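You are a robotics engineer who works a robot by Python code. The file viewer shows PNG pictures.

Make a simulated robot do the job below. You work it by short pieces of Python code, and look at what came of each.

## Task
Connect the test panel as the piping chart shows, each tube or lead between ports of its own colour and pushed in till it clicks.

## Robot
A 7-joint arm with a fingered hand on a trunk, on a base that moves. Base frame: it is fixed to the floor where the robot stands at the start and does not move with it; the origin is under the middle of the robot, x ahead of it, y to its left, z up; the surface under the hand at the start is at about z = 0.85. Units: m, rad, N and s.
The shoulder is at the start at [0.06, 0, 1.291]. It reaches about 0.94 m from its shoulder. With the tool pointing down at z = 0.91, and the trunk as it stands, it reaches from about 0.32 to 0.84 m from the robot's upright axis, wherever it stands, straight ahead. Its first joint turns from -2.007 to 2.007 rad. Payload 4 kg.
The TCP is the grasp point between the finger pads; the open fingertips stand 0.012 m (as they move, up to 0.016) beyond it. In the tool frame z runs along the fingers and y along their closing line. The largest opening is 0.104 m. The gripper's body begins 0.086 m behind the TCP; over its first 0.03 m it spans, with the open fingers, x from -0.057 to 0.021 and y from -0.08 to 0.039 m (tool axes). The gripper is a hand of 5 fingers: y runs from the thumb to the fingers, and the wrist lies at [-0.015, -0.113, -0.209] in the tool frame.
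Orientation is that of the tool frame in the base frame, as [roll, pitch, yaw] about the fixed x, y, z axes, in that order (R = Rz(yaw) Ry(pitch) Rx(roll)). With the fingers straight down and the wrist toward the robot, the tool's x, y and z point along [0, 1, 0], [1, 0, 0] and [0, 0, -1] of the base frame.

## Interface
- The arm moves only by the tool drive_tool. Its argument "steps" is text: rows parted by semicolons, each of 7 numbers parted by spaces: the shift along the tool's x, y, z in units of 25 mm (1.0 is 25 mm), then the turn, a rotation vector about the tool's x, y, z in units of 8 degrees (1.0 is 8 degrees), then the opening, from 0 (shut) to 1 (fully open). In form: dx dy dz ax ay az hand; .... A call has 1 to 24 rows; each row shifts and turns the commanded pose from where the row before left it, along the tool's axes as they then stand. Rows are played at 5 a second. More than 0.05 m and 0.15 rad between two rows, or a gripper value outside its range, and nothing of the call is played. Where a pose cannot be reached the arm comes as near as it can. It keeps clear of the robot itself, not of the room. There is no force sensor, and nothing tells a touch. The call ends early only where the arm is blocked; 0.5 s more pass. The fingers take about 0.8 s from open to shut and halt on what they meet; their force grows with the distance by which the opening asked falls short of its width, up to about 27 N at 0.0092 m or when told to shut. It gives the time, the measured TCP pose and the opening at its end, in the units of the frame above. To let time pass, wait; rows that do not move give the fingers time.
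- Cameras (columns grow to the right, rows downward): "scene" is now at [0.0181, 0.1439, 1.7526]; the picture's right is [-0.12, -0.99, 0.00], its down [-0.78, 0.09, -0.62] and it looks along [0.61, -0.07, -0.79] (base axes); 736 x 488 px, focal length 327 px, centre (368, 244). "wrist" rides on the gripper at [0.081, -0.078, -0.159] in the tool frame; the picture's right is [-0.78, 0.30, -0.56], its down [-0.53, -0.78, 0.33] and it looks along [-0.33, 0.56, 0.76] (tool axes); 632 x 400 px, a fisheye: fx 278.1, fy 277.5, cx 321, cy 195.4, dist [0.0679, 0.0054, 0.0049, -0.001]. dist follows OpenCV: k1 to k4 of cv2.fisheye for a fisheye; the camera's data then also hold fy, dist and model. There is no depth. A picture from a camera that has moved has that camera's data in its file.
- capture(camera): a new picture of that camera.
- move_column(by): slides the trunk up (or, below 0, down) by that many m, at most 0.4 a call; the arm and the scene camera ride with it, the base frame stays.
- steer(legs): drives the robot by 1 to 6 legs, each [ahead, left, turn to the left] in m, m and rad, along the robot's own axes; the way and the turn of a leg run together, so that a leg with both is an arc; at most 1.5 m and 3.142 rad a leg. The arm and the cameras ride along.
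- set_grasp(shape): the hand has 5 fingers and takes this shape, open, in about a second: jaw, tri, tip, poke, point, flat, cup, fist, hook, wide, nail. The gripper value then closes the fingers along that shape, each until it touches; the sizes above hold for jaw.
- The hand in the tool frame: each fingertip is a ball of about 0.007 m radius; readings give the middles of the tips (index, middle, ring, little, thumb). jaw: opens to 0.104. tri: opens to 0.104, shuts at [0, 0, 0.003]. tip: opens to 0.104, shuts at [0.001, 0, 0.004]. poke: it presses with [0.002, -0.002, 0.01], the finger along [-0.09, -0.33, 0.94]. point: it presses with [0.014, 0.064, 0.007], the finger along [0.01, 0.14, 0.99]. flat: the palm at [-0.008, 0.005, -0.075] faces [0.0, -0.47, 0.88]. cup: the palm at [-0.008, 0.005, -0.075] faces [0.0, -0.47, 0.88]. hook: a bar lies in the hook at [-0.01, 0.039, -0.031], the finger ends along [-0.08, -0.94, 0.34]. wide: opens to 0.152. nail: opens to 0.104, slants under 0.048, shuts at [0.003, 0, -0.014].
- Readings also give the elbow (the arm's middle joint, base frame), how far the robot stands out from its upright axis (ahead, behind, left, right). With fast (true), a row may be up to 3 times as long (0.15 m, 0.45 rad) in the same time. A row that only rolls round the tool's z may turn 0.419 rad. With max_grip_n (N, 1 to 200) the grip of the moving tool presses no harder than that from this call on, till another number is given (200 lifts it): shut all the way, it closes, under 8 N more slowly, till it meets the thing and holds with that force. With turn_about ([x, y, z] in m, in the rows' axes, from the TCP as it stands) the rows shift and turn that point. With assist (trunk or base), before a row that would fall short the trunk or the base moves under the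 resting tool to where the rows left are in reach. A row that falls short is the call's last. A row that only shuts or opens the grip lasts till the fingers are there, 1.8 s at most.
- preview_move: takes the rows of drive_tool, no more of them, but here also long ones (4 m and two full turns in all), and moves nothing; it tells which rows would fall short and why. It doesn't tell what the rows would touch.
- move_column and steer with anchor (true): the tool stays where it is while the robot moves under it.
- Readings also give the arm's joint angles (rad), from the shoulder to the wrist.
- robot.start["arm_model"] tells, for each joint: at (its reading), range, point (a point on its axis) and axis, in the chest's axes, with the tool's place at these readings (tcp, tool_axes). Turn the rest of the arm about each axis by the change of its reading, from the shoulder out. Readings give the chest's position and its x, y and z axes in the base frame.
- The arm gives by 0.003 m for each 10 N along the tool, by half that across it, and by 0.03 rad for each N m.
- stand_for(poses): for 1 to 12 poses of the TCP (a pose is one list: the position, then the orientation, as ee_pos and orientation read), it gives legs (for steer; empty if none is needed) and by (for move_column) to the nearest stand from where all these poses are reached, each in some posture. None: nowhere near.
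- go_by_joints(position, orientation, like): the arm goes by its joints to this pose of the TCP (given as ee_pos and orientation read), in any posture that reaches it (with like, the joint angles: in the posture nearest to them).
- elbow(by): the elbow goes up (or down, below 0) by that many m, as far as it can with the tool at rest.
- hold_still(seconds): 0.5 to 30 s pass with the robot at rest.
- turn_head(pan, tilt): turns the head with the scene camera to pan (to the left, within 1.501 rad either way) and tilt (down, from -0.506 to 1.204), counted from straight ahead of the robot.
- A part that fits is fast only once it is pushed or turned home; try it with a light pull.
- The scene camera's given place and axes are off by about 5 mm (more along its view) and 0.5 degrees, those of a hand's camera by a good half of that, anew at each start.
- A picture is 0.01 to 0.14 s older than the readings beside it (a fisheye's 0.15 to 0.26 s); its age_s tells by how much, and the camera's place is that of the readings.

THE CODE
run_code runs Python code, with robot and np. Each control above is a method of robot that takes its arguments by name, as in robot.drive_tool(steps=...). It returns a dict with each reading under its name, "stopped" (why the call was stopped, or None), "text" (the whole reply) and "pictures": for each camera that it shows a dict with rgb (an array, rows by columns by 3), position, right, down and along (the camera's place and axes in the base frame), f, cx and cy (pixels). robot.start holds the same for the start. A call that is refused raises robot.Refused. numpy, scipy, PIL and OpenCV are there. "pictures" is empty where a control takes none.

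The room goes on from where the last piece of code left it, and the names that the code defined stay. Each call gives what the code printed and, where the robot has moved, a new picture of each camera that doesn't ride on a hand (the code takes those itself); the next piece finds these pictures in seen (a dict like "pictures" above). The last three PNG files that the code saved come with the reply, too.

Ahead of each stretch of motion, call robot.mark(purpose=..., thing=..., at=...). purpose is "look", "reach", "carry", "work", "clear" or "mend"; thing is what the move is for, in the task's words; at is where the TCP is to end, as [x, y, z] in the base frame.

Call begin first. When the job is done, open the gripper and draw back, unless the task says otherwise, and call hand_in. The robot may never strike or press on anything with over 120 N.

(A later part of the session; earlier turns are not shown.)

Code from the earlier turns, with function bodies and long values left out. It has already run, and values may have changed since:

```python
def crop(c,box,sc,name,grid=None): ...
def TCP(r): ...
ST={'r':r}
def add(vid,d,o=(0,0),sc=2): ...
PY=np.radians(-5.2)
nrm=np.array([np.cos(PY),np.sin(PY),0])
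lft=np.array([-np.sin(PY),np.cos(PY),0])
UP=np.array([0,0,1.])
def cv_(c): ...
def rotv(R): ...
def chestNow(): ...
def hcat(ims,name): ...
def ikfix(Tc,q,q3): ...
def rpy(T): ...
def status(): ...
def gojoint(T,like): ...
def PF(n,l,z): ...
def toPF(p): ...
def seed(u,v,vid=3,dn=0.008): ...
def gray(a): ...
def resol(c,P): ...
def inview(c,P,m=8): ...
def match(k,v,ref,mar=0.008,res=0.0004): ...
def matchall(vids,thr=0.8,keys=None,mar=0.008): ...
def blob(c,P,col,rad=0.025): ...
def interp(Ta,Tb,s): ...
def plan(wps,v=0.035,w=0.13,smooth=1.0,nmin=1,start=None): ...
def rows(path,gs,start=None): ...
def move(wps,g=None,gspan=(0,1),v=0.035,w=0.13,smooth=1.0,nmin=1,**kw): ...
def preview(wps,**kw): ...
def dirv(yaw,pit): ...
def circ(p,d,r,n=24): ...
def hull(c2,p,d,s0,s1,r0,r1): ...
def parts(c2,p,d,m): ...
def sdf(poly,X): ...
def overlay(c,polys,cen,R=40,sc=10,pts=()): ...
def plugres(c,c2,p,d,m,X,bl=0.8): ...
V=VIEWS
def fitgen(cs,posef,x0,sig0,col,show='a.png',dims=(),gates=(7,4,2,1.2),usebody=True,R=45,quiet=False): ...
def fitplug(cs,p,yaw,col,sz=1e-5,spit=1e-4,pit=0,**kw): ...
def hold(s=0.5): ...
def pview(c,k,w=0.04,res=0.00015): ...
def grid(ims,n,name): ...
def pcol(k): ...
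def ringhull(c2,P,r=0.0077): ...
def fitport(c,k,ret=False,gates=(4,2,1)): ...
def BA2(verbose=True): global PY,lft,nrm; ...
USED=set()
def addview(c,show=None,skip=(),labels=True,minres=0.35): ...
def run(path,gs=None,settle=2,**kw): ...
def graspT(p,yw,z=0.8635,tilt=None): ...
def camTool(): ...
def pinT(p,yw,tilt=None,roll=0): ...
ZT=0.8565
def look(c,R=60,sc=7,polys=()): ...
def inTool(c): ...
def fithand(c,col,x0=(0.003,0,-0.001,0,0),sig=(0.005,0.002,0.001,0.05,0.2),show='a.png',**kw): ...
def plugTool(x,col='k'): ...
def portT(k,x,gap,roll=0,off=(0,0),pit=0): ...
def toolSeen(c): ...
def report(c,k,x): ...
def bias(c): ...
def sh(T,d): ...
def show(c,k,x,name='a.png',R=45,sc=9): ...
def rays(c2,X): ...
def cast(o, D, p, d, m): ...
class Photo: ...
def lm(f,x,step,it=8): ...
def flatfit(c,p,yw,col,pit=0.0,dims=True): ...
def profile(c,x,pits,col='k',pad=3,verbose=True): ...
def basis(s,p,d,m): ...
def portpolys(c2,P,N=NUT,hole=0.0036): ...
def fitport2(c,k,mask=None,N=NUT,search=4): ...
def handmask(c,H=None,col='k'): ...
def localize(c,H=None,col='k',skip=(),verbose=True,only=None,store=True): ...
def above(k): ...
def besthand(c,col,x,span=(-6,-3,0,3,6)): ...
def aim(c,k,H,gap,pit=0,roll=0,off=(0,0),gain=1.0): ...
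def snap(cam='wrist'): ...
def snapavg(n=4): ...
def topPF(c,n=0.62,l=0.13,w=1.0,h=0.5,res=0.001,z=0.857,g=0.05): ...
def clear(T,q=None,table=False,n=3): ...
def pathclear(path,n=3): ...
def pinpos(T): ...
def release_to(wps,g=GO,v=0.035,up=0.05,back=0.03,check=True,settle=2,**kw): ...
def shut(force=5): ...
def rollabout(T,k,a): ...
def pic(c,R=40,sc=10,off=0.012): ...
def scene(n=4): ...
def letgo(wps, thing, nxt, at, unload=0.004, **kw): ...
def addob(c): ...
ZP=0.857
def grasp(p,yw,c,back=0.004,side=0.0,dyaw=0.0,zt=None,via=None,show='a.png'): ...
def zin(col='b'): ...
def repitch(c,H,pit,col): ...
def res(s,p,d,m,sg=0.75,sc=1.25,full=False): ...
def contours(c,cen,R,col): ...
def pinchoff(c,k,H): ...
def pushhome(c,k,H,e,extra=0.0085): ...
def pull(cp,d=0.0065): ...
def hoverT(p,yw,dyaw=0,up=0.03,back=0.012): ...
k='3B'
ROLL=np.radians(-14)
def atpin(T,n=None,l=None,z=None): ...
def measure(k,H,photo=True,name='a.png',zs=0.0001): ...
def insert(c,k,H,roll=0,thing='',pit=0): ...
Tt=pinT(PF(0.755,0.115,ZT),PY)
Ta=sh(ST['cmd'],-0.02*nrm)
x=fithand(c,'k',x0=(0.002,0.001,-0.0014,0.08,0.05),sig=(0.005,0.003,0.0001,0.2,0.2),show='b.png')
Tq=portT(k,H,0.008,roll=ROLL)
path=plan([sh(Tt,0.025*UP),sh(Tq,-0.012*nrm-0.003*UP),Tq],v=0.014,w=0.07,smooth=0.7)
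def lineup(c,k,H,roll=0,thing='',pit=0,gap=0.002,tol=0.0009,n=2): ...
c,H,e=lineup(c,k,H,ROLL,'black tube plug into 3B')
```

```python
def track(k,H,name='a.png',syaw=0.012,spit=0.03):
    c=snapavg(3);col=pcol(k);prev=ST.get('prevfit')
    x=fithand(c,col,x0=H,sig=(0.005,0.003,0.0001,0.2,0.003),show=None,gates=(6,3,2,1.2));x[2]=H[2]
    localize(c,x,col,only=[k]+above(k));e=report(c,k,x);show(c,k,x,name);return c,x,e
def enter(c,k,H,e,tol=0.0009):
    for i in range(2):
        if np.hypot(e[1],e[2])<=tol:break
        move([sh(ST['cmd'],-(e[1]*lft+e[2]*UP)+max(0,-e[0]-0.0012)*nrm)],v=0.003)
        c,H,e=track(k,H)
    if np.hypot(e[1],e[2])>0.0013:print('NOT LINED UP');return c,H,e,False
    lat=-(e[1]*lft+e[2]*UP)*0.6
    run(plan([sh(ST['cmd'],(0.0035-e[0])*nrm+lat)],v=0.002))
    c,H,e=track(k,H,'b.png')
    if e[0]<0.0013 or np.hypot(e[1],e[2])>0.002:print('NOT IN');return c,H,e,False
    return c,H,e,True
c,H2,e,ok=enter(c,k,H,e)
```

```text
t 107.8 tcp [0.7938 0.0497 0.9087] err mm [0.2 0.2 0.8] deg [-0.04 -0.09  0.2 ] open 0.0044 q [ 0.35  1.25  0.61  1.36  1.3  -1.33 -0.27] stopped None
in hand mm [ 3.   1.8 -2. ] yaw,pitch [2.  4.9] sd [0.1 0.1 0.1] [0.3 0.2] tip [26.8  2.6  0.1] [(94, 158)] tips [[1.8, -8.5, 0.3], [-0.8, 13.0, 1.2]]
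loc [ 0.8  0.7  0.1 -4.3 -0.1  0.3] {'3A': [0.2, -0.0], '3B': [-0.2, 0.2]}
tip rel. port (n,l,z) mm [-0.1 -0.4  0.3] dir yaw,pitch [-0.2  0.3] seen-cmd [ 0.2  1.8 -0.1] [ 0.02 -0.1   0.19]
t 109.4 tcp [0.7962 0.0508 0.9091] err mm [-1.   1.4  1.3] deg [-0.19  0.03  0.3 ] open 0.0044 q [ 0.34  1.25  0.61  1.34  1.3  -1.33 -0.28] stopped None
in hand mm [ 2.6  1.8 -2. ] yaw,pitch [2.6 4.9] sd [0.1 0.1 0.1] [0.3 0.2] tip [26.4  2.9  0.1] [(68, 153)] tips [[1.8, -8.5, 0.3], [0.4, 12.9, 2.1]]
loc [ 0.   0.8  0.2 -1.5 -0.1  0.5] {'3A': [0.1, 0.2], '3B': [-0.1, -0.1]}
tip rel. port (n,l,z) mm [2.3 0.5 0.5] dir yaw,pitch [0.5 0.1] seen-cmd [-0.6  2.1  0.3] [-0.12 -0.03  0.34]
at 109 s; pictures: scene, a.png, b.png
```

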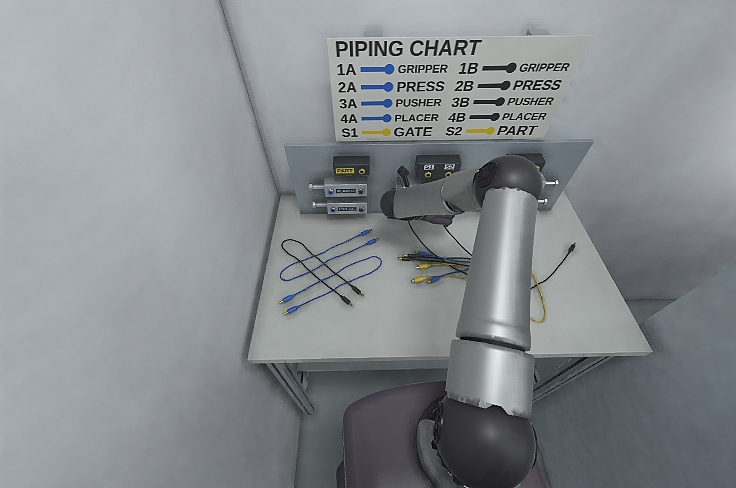

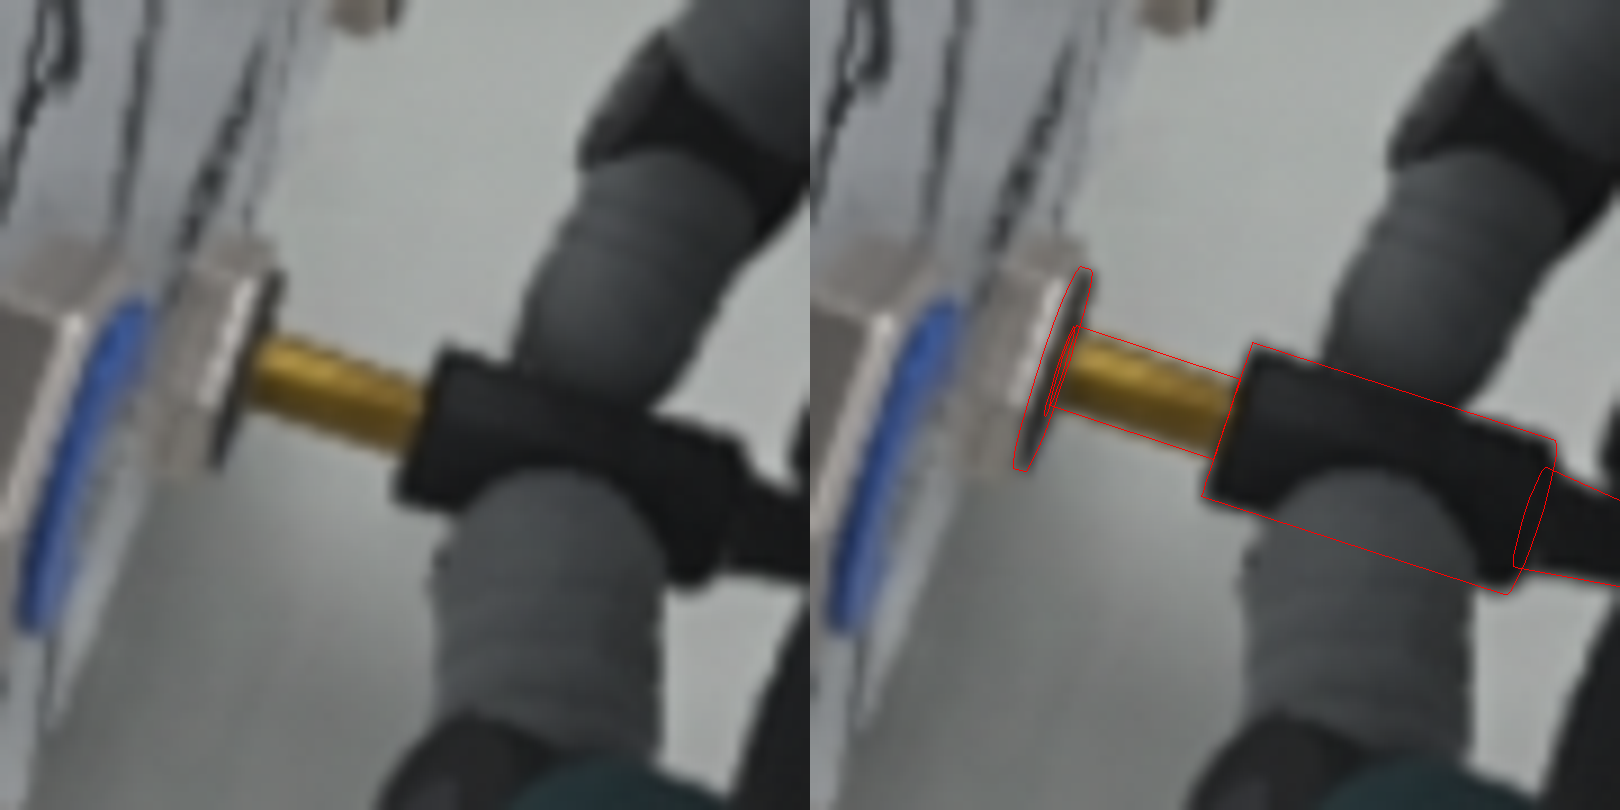

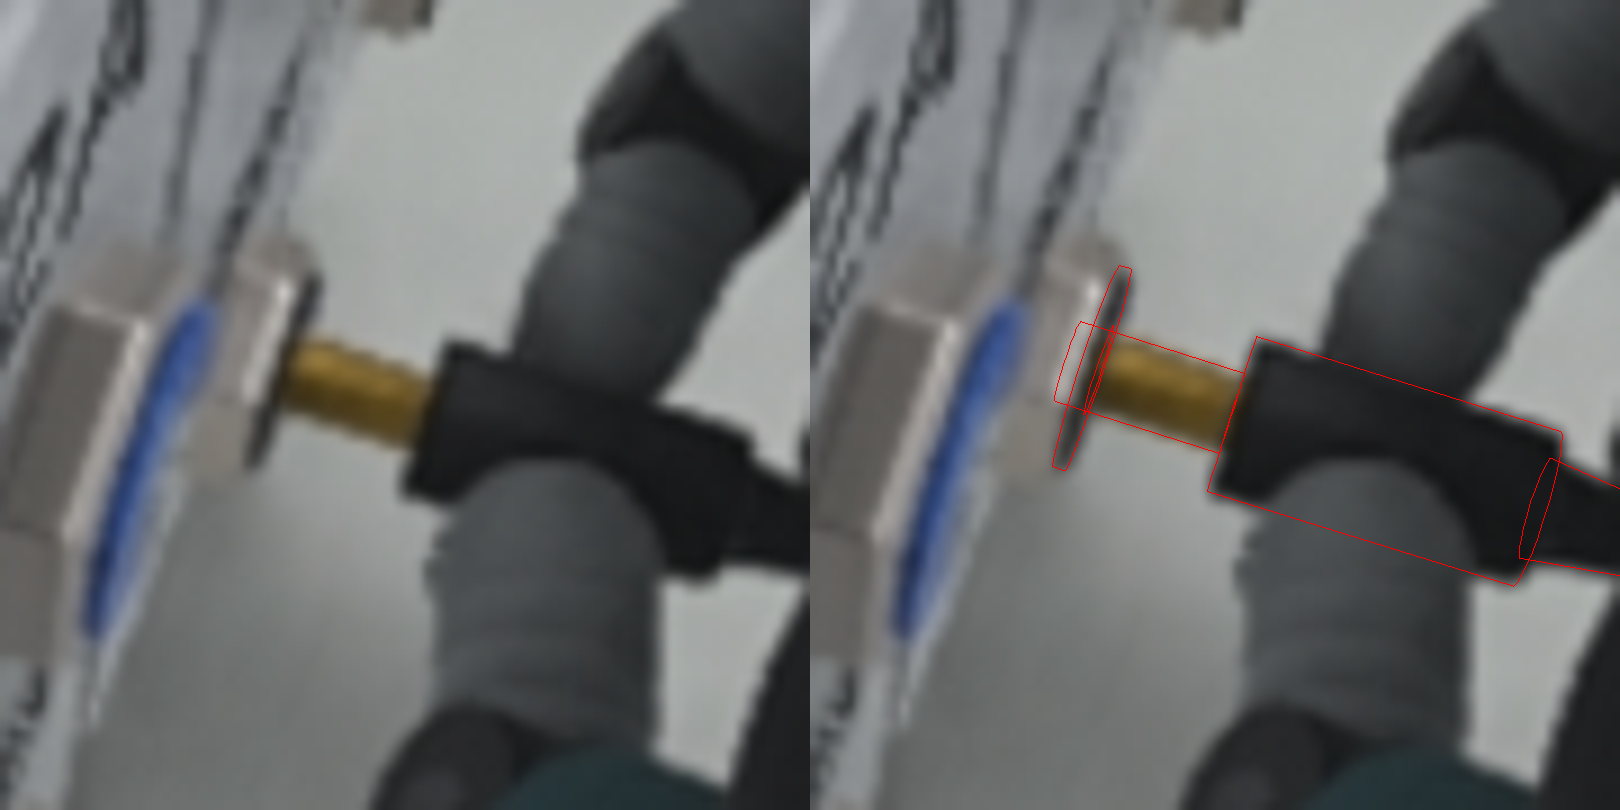

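```python
cp=pushhome(c,k,H2,e);c=pull(cp)
sc_=scene();topPF(sc_,n=0.63,l=0.14,w=1.02,h=0.54,res=0.00065).save('b.png')
```

```text
pinch off [-2.   0.2  0.4] push 0.018612688583358766
t 111.9 tcp [0.8106 0.0505 0.9081] err mm [-5.1  2.9  0.5] deg [-0.19  0.15  0.01] open 0.0036 q [ 0.33  1.28  0.61  1.27  1.31 -1.33 -0.33] stopped None
t 113.2 tcp [0.8073 0.0489 0.9082] err mm [3.4 0.3 0.6] deg [-0.19  0.03  0.24] open 0.0023 q [ 0.33  1.26  0.61  1.3   1.31 -1.33 -0.31] stopped None
push lag 5.4, pull lag 3.4, hand moved -3.1
at 113 s; pictures: scene, a.png, b.png
```

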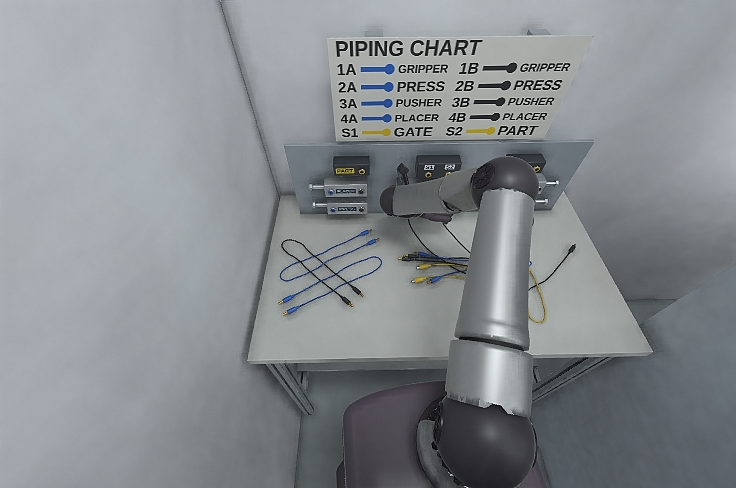

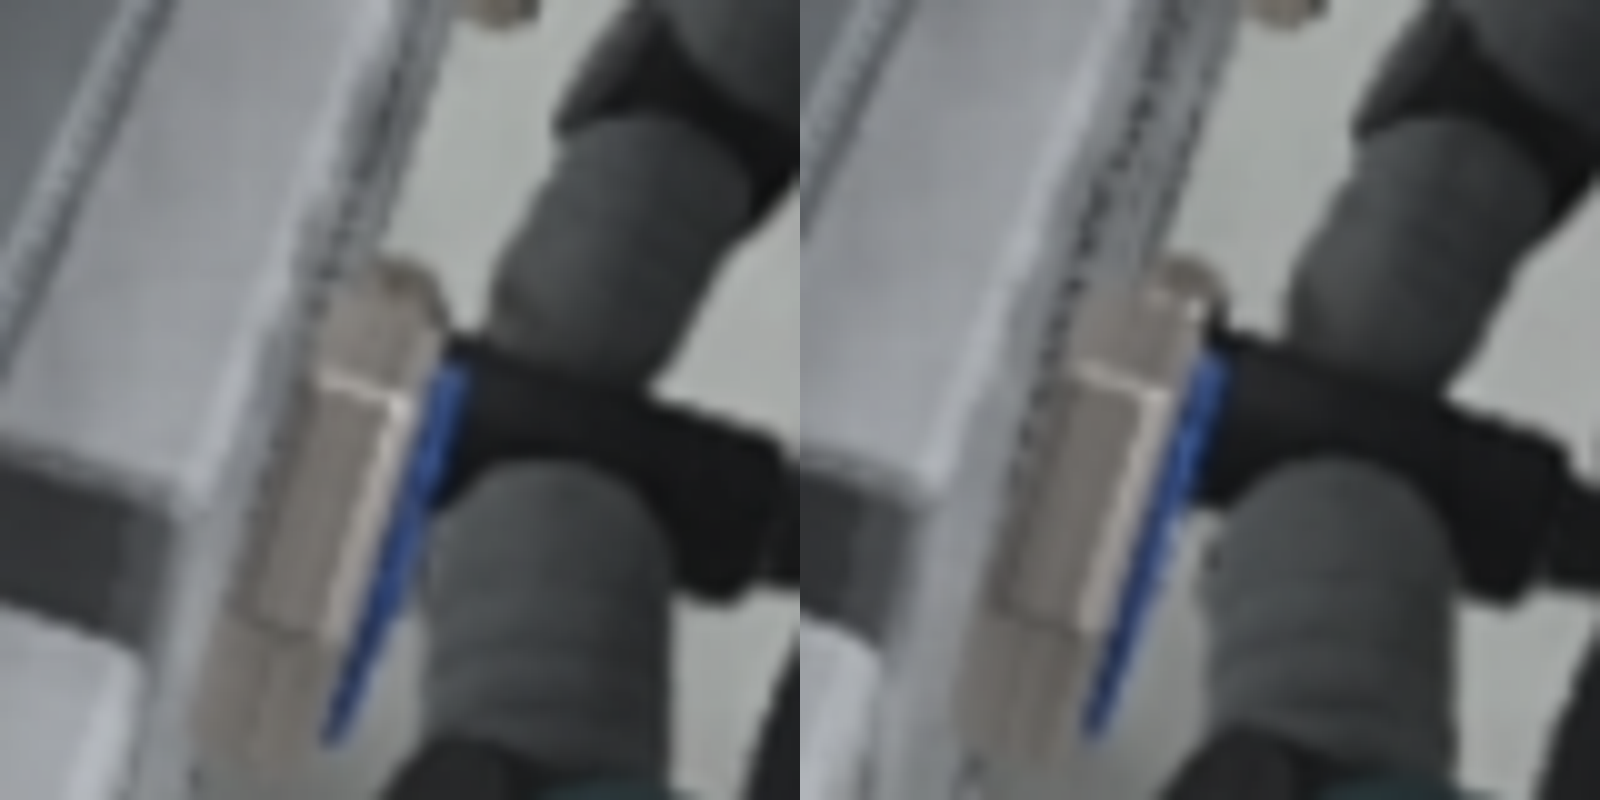

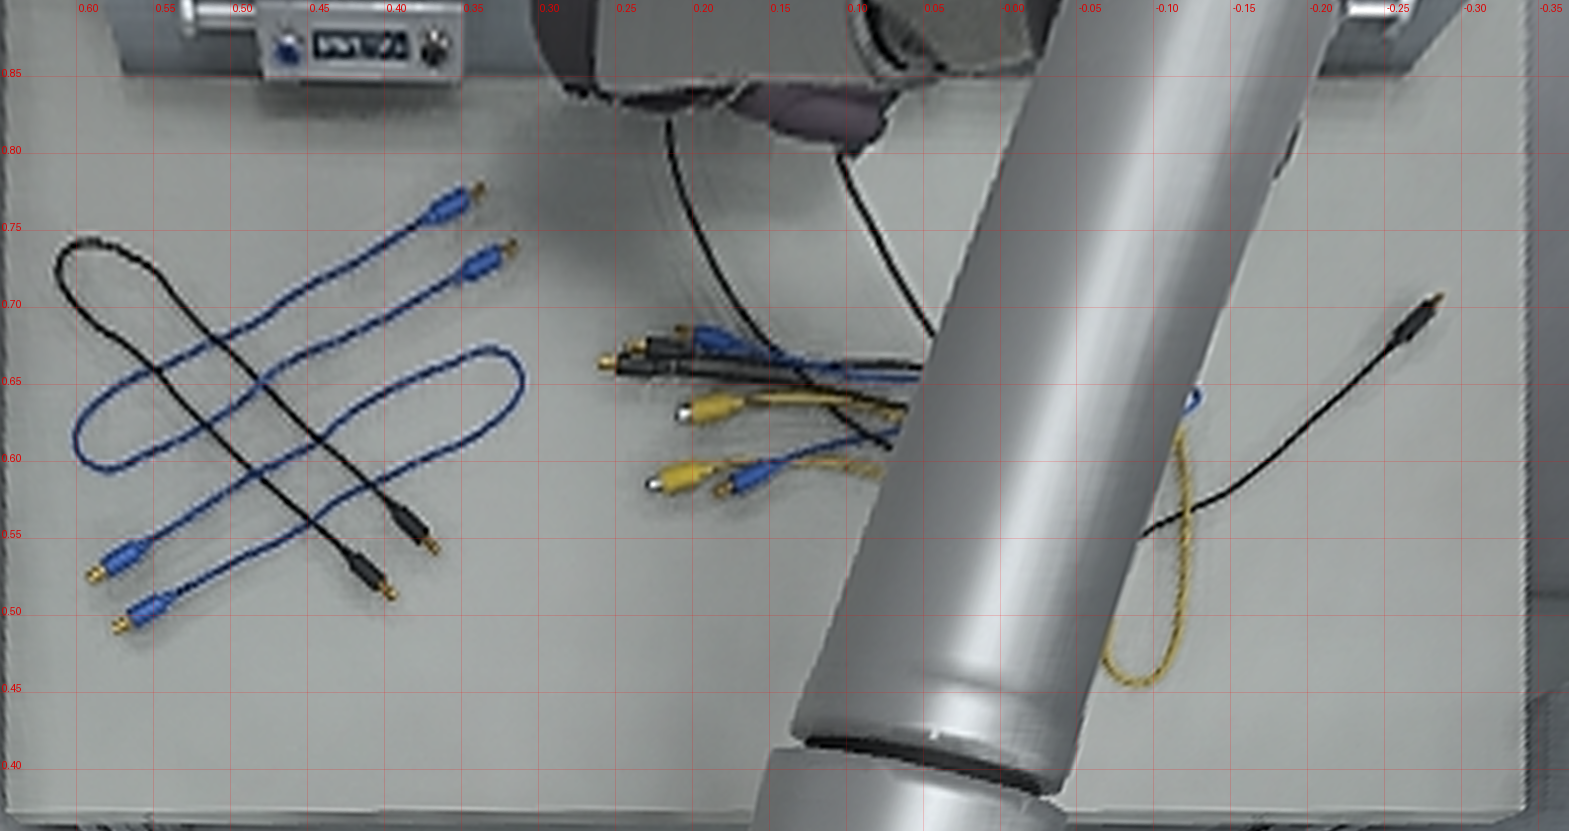

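```python
USED.add('3B')
p,yw=PF(0.69,-0.268,ZP),PY-np.radians(42)
Th=hoverT(p,yw,np.radians(-3));Tm=atpin(interp(ST['cmd'],Th,0.7),0.71,-0.17,0.97)
print(preview([sh(ST['cmd'],0.05*UP-0.035*nrm),Tm,Th]))
letgo([Tm,Th],'black tube plug in 3B','other plug of the black tube',sh(Th,-0.03*UP)[:3,3],up=0.05,back=0.04)
c=snap();localize(c);crop(c,(0,0,632,400),2,'b.png')
p,yw,_=fitplug([c],p,yw,'k',gates=(10,6,3,2,1.2));print(toPF(p),np.degrees(yw-PY))
```

```text
every row is in reach
fingertips at the last pose, as now bent (base frame): [[0.648, -0.323, 0.887], [0.635, -0.29, 0.92], [0.624, -0.276, 0.919], [0.617, -0.266, 0.917], [0.662, -0.308, 0.888]]
clear [(19, 'S', 'cam', 0), (19, 'plug3B', 'tIP', 0), (20, 'valve', 'tIP', 0)] 16
t 114.6 tcp [0.8078 0.0492 0.909 ] err mm [-0.1  0.9  1.4] deg [-0.14  0.09  0.03] open 0.0213 q [ 0.33  1.27  0.61  1.29  1.31 -1.33 -0.31] stopped None
t 118.8 tcp [ 0.655  -0.3233  0.8724] err mm [-0.7 -2.7 -1. ] deg [0.22 0.15 0.07] open 0.0233 q [ 0.89  1.39  0.55  0.96  1.53 -1.13 -0.35] stopped None
loc [-0.3 -0.7  0.7 -0.5 -0.7 -1.5] {}
plug [ 0.665  -0.3311  0.857 ] yaw -49.8 pitch 0.0 sd mm [0.08 0.08 0.01] deg [0.3 0. ] [(84, 175)]
[ 0.6916 -0.2711  0.857 ] -44.77866064366487
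at 119 s; pictures: scene, b.png, a.png
```

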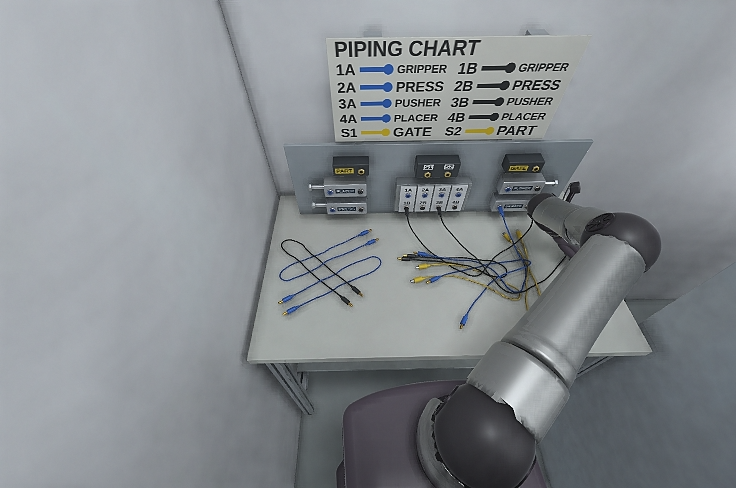

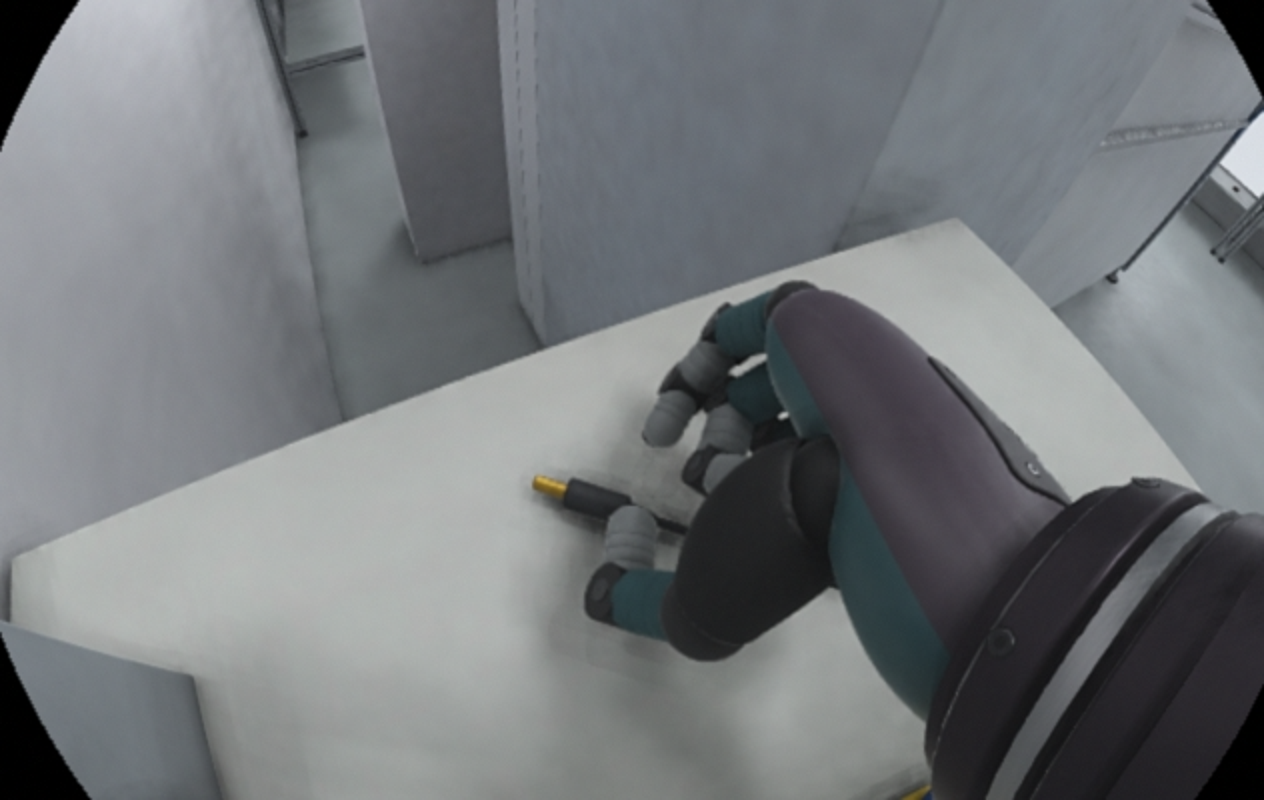

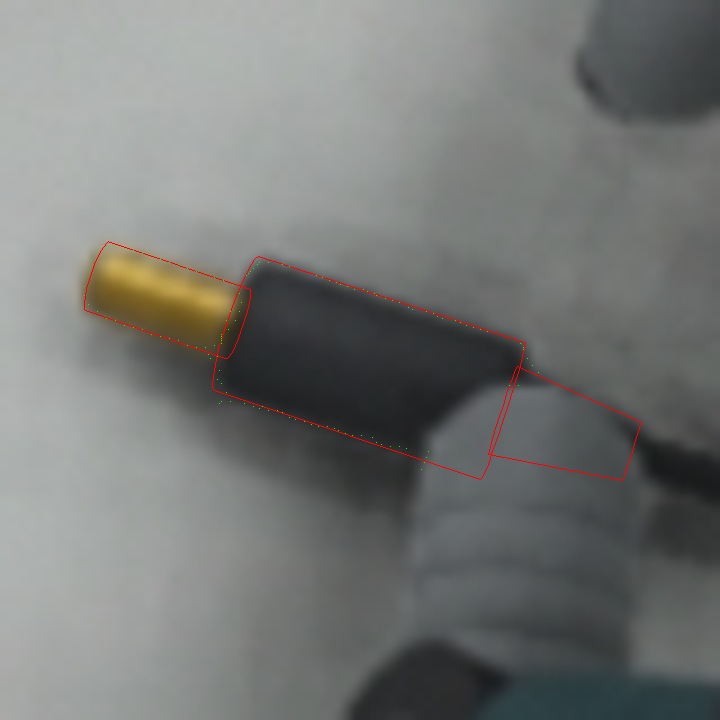

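```python
def carry(k,wps,thing,lift=0.025,gap=0.012,roll=0,col=None,v=0.028,w=0.12,Hx=None):
    col=pcol(k);H=np.array([0.0038,0.0017,zin(col),np.radians(4),np.radians(4)]) if Hx is None else Hx
    Tg=ST['cmd'];Tq=portT(k,H,gap,roll=roll);print('end clear',clear(portT(k,H,-0.016,roll=roll)))
    W=[atpin(interp(Tg,Tq,s) if np.isscalar(s) else s,n,l,z) for s,n,l,z in wps]+[sh(Tq,-0.018*nrm+0.003*UP),Tq]
    path=plan([sh(Tg,lift*UP)],v=0.012)[:-1];path+=plan(W,v=v,w=w,smooth=1.0,start=path[-1]);print(pathclear(path),len(path))
    robot.mark(purpose='carry',thing=thing,at=Tq[:3,3].tolist())
    run(path,max_grip_n=10)
    return measure(k,H)
Tg,c1=grasp(p,yw,c,dyaw=np.radians(-3),side=0.001,show='b.png')
shut();k='PUSHb';ROLL=0
c,H,e=carry(k,[(0.3,0.70,-0.25,0.92)],'black tube plug to PUSHER')
```

```text
clear [(56, 'PUSH', 'cam', 4), (61, 'plugGRIPb', 'w1', 4), (65, 'rodR', 'cam', 4)]
t 120.6 tcp [ 0.6651 -0.3315  0.8455] err mm [-0.5 -0.4  2.1] deg [-0.19  0.39  0.06] open 0.0242 q [ 0.84  1.51  0.55  0.78  1.55 -1.15 -0.39] stopped None
pinch z 0.8586 [0.0028, 0.0205, -0.014] [0.0025, -0.0193, -0.015]
t 121.6 tcp [ 0.6655 -0.331   0.8456] err mm [-0.1  0.1  2.2] deg [-0.13  0.32  0.06] open 0.0096 q [ 0.84  1.51  0.55  0.78  1.55 -1.15 -0.39] stopped None
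[0.0032, 0.0099, -0.0127] [0.0024, -0.0149, -0.0142]
end clear [(8, 'PUSH', 'tIP'), (20, 'GATE', 'tMCP'), (25, 'chart', 'cam')]
[(36, 'PUSH', 'tIP', 11), (46, 'GATE', 'cam', 6), (46, 'GATE', 'tMCP', 11)] 12
t 124.8 tcp [ 0.7578 -0.2203  0.9809] err mm [0.5 1.7 0.2] deg [0.05 0.05 0.01] open 0.0053 q [ 0.92  1.13  0.69  1.24  1.45 -0.86 -0.8 ] stopped None
in hand mm [ 4.6  0.8 -3.1] yaw,pitch [7.2 6.7] sd [0.1 0.1 0.1] [0.6 1.2] tip [28.1  3.8 -0.3] [(103, 161)] tips [[2.0, -8.5, 0.3], [-0.1, 13.4, 0.9]]
photo {1: 32.0, 4: 0.0, 7: 37.0, 10: 65.0, 13: 102.0} -> mm [ 4.8  1.  -3.1] yaw,pitch [5.5 4. ]
loc [ 0.7  0.4 -0.1 -3.8  3.  -1.6] {'PUSHb': [0.1, 0.1]}
tip rel. port (n,l,z) mm [-12.    1.7  -0.3] dir yaw,pitch [ 1.5 -0.1] seen-cmd [-1.   1.8 -0.2] [-0.02  0.07 -0.04]
at 125 s; pictures: scene, b.png, a.png
```

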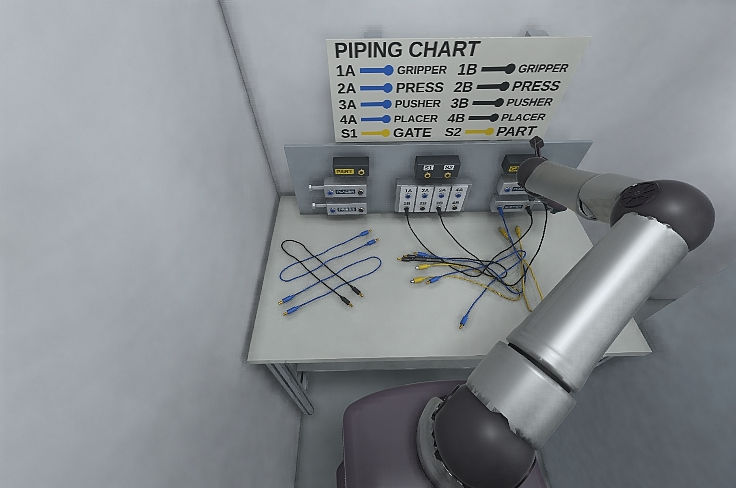

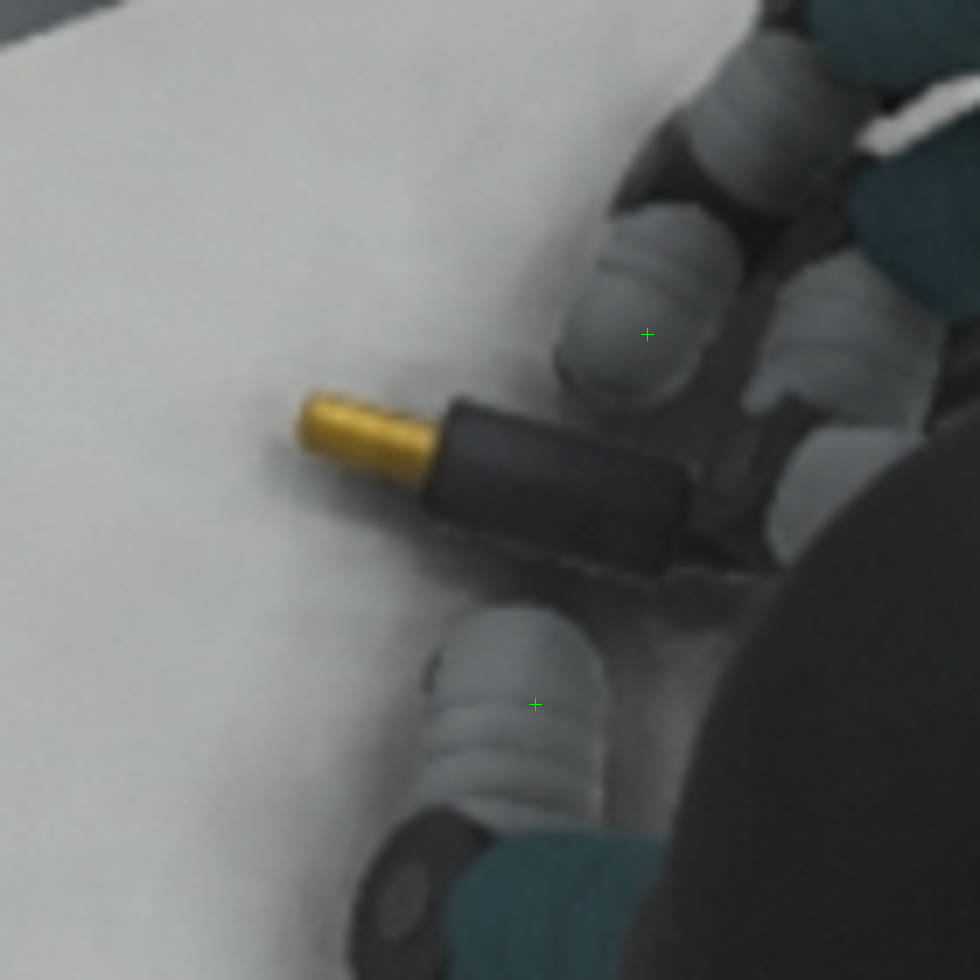

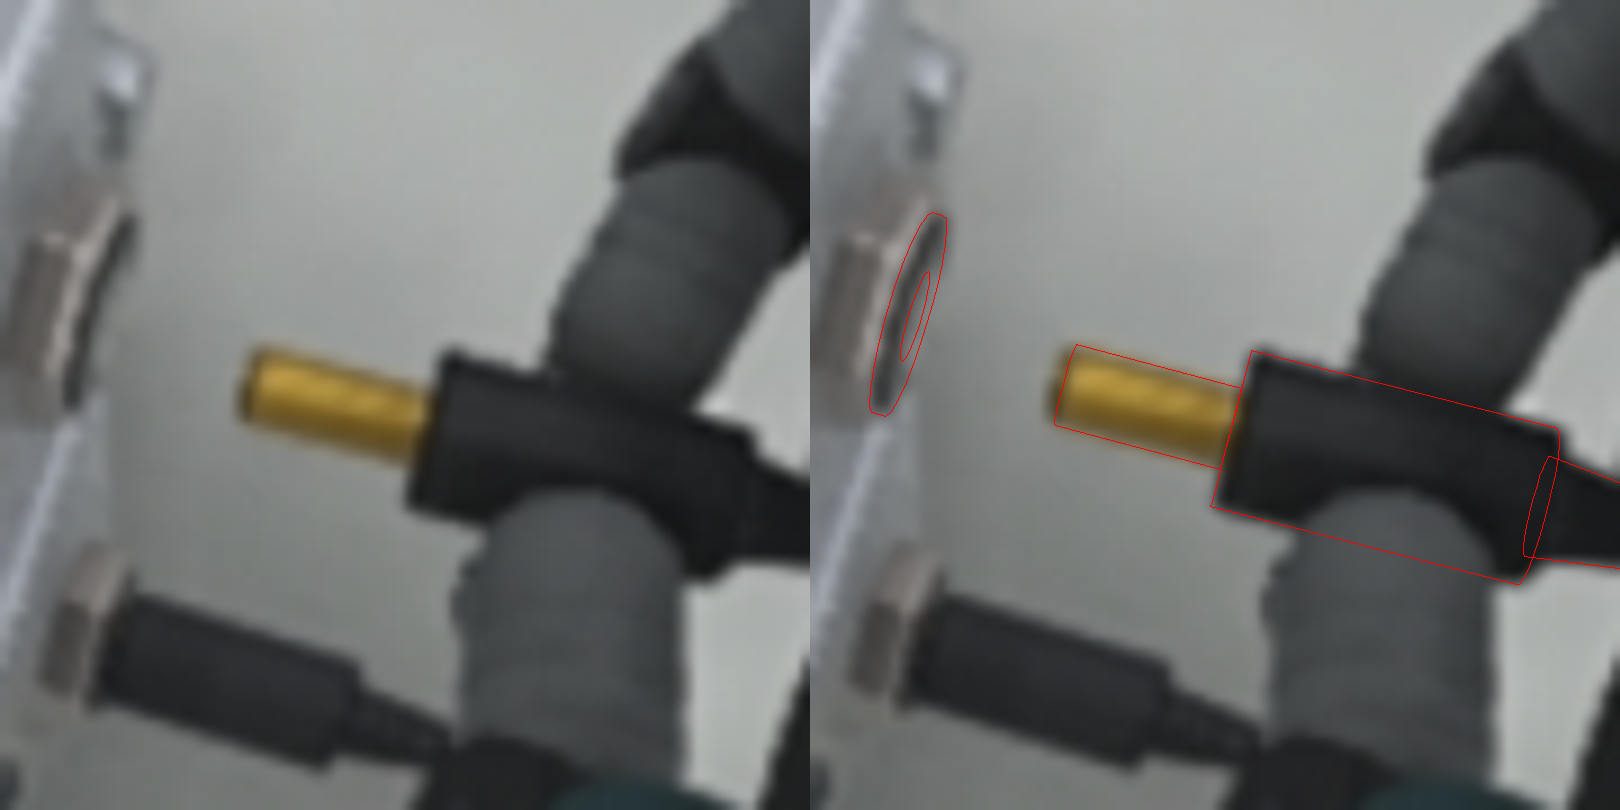

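```python
def zin(col='b'):
    z=(0.8556 if col!='y' else 0.8566)-pinpos(TCP(ST['r']))[2];z0=-0.0016 if col!='y' else -0.0006
    return z0+0.3*(z-z0)
def setz(H,z):
    H=H.copy();o=cv_(inTool(V[-1] if V[-1]['cam']=='wrist' else V[-2]))['position'];H[:3]+=(H[:3]-o)*(z-H[2])/(H[2]-o[2]);return H
H=setz(H,-0.002)
c,H,e=lineup(c,k,H,ROLL,'black tube plug into PUSHER',gap=0.0025)
c,H2,e,ok=enter(c,k,H,e)
```

```text
clear [(8, 'PUSH', 'tIP'), (20, 'GATE', 'tMCP'), (24, 'chart', 'cam')]
t 125.7 tcp [ 0.7657 -0.2235  0.9798] err mm [ 0.1  0.8 -0. ] deg [0.14 0.25 0.09] open 0.0053 q [ 0.89  1.15  0.69  1.18  1.48 -0.88 -0.82] stopped None
in hand mm [ 4.5  1.4 -2. ] yaw,pitch [4.9 2.5] sd [0.2 0.1 0.1] [0.9 1.9] tip [28.3  3.5 -0.9] [(102, 158)] tips [[2.0, -8.5, 0.3], [-0.1, 13.4, 0.9]]
photo {-3: 88.0, 0: 33.0, 3: 0.0, 6: 22.0, 9: 56.0} -> mm [ 4.6  1.5 -2. ] yaw,pitch [5.6 3.3]
loc [-0.6 -0.3  0.7 -1.5  2.  -1.2] {'PUSHb': [0.0, 0.1]}
tip rel. port (n,l,z) mm [-3.3  0.1  0. ] dir yaw,pitch [ 0.1 -0.9] seen-cmd [-0.7  1.9  0.1] [0.16 0.15 0.09]
t 127.8 tcp [ 0.7724 -0.2258  0.9811] err mm [-0.  -0.8  1.3] deg [ 0.03 -0.08  0.29] open 0.0055 q [ 0.88  1.16  0.7   1.15  1.48 -0.88 -0.84] stopped None
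in hand mm [ 3.8  1.5 -2. ] yaw,pitch [8.3 3.3] sd [0.1 0.1 0.1] [0.4 0.2] tip [27.4  4.9 -0.6] [(72, 159)] tips [[2.0, -8.5, 0.3], [-1.0, 12.7, 1.3]]
loc [ 0.8  0.8 -0.2 -1.4  0.6 -0.7] {'PUSHb': [0.1, 0.2]}
tip rel. port (n,l,z) mm [1.9 0.1 0.4] dir yaw,pitch [ 3.  -0.7] seen-cmd [-1.5  0.7  0.4] [0.21 0.06 0.2 ]
at 128 s; pictures: scene, a.png, b.png
```

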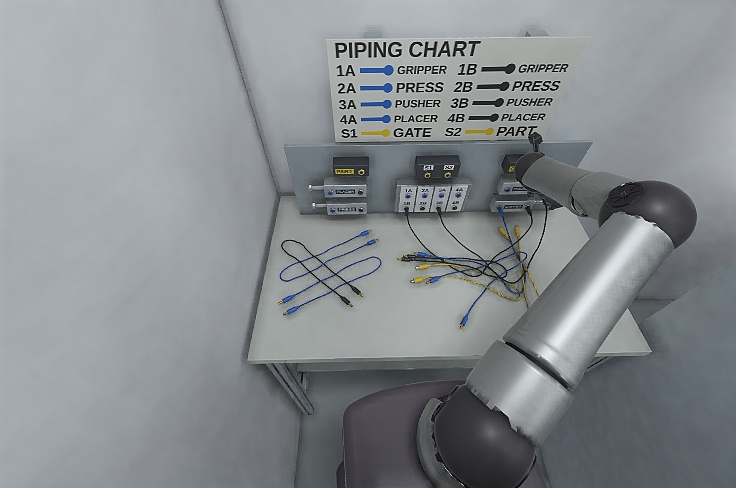

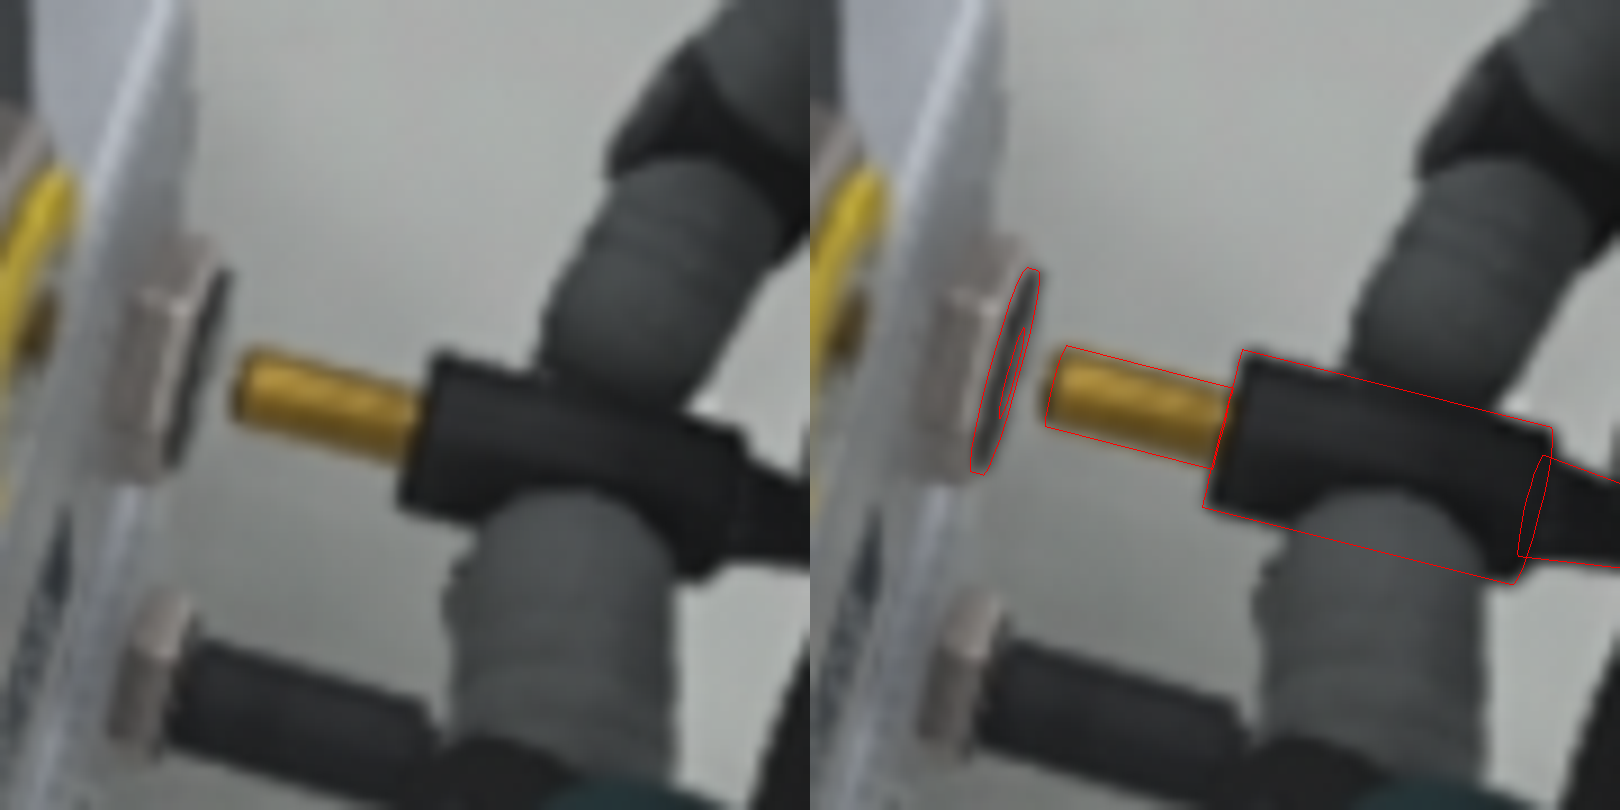

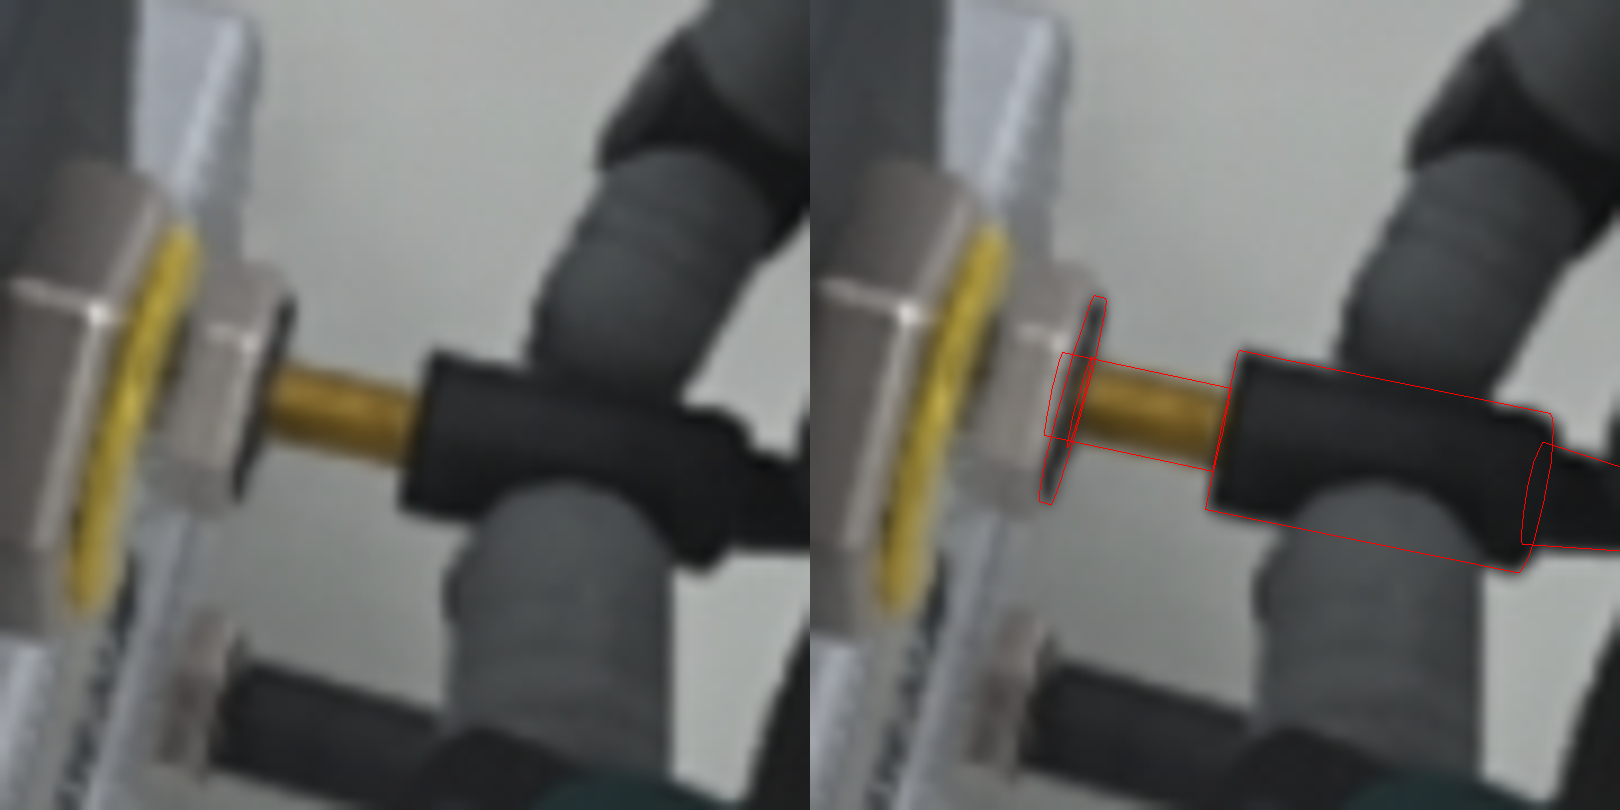

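```python
cp=pushhome(c,k,H2,e); c=pull(cp)
```

```text
pinch off [-2.  -1.3  0.7] push 0.01895130734316755
t 130.3 tcp [ 0.7852 -0.2257  0.9802] err mm [-6.2 -0.1  0.7] deg [0.16 0.07 0.05] open 0.0038 q [ 0.85  1.2   0.7   1.08  1.5  -0.9  -0.87] stopped None
t 131.6 tcp [ 0.7815 -0.2244  0.9805] err mm [2.7 0.1 1. ] deg [ 0.09 -0.04  0.26] open 0.0027 q [ 0.86  1.18  0.7   1.12  1.49 -0.89 -0.86] stopped None
push lag 6.2, pull lag 2.7, hand moved -3.8
at 132 s; pictures: scene, a.png
```

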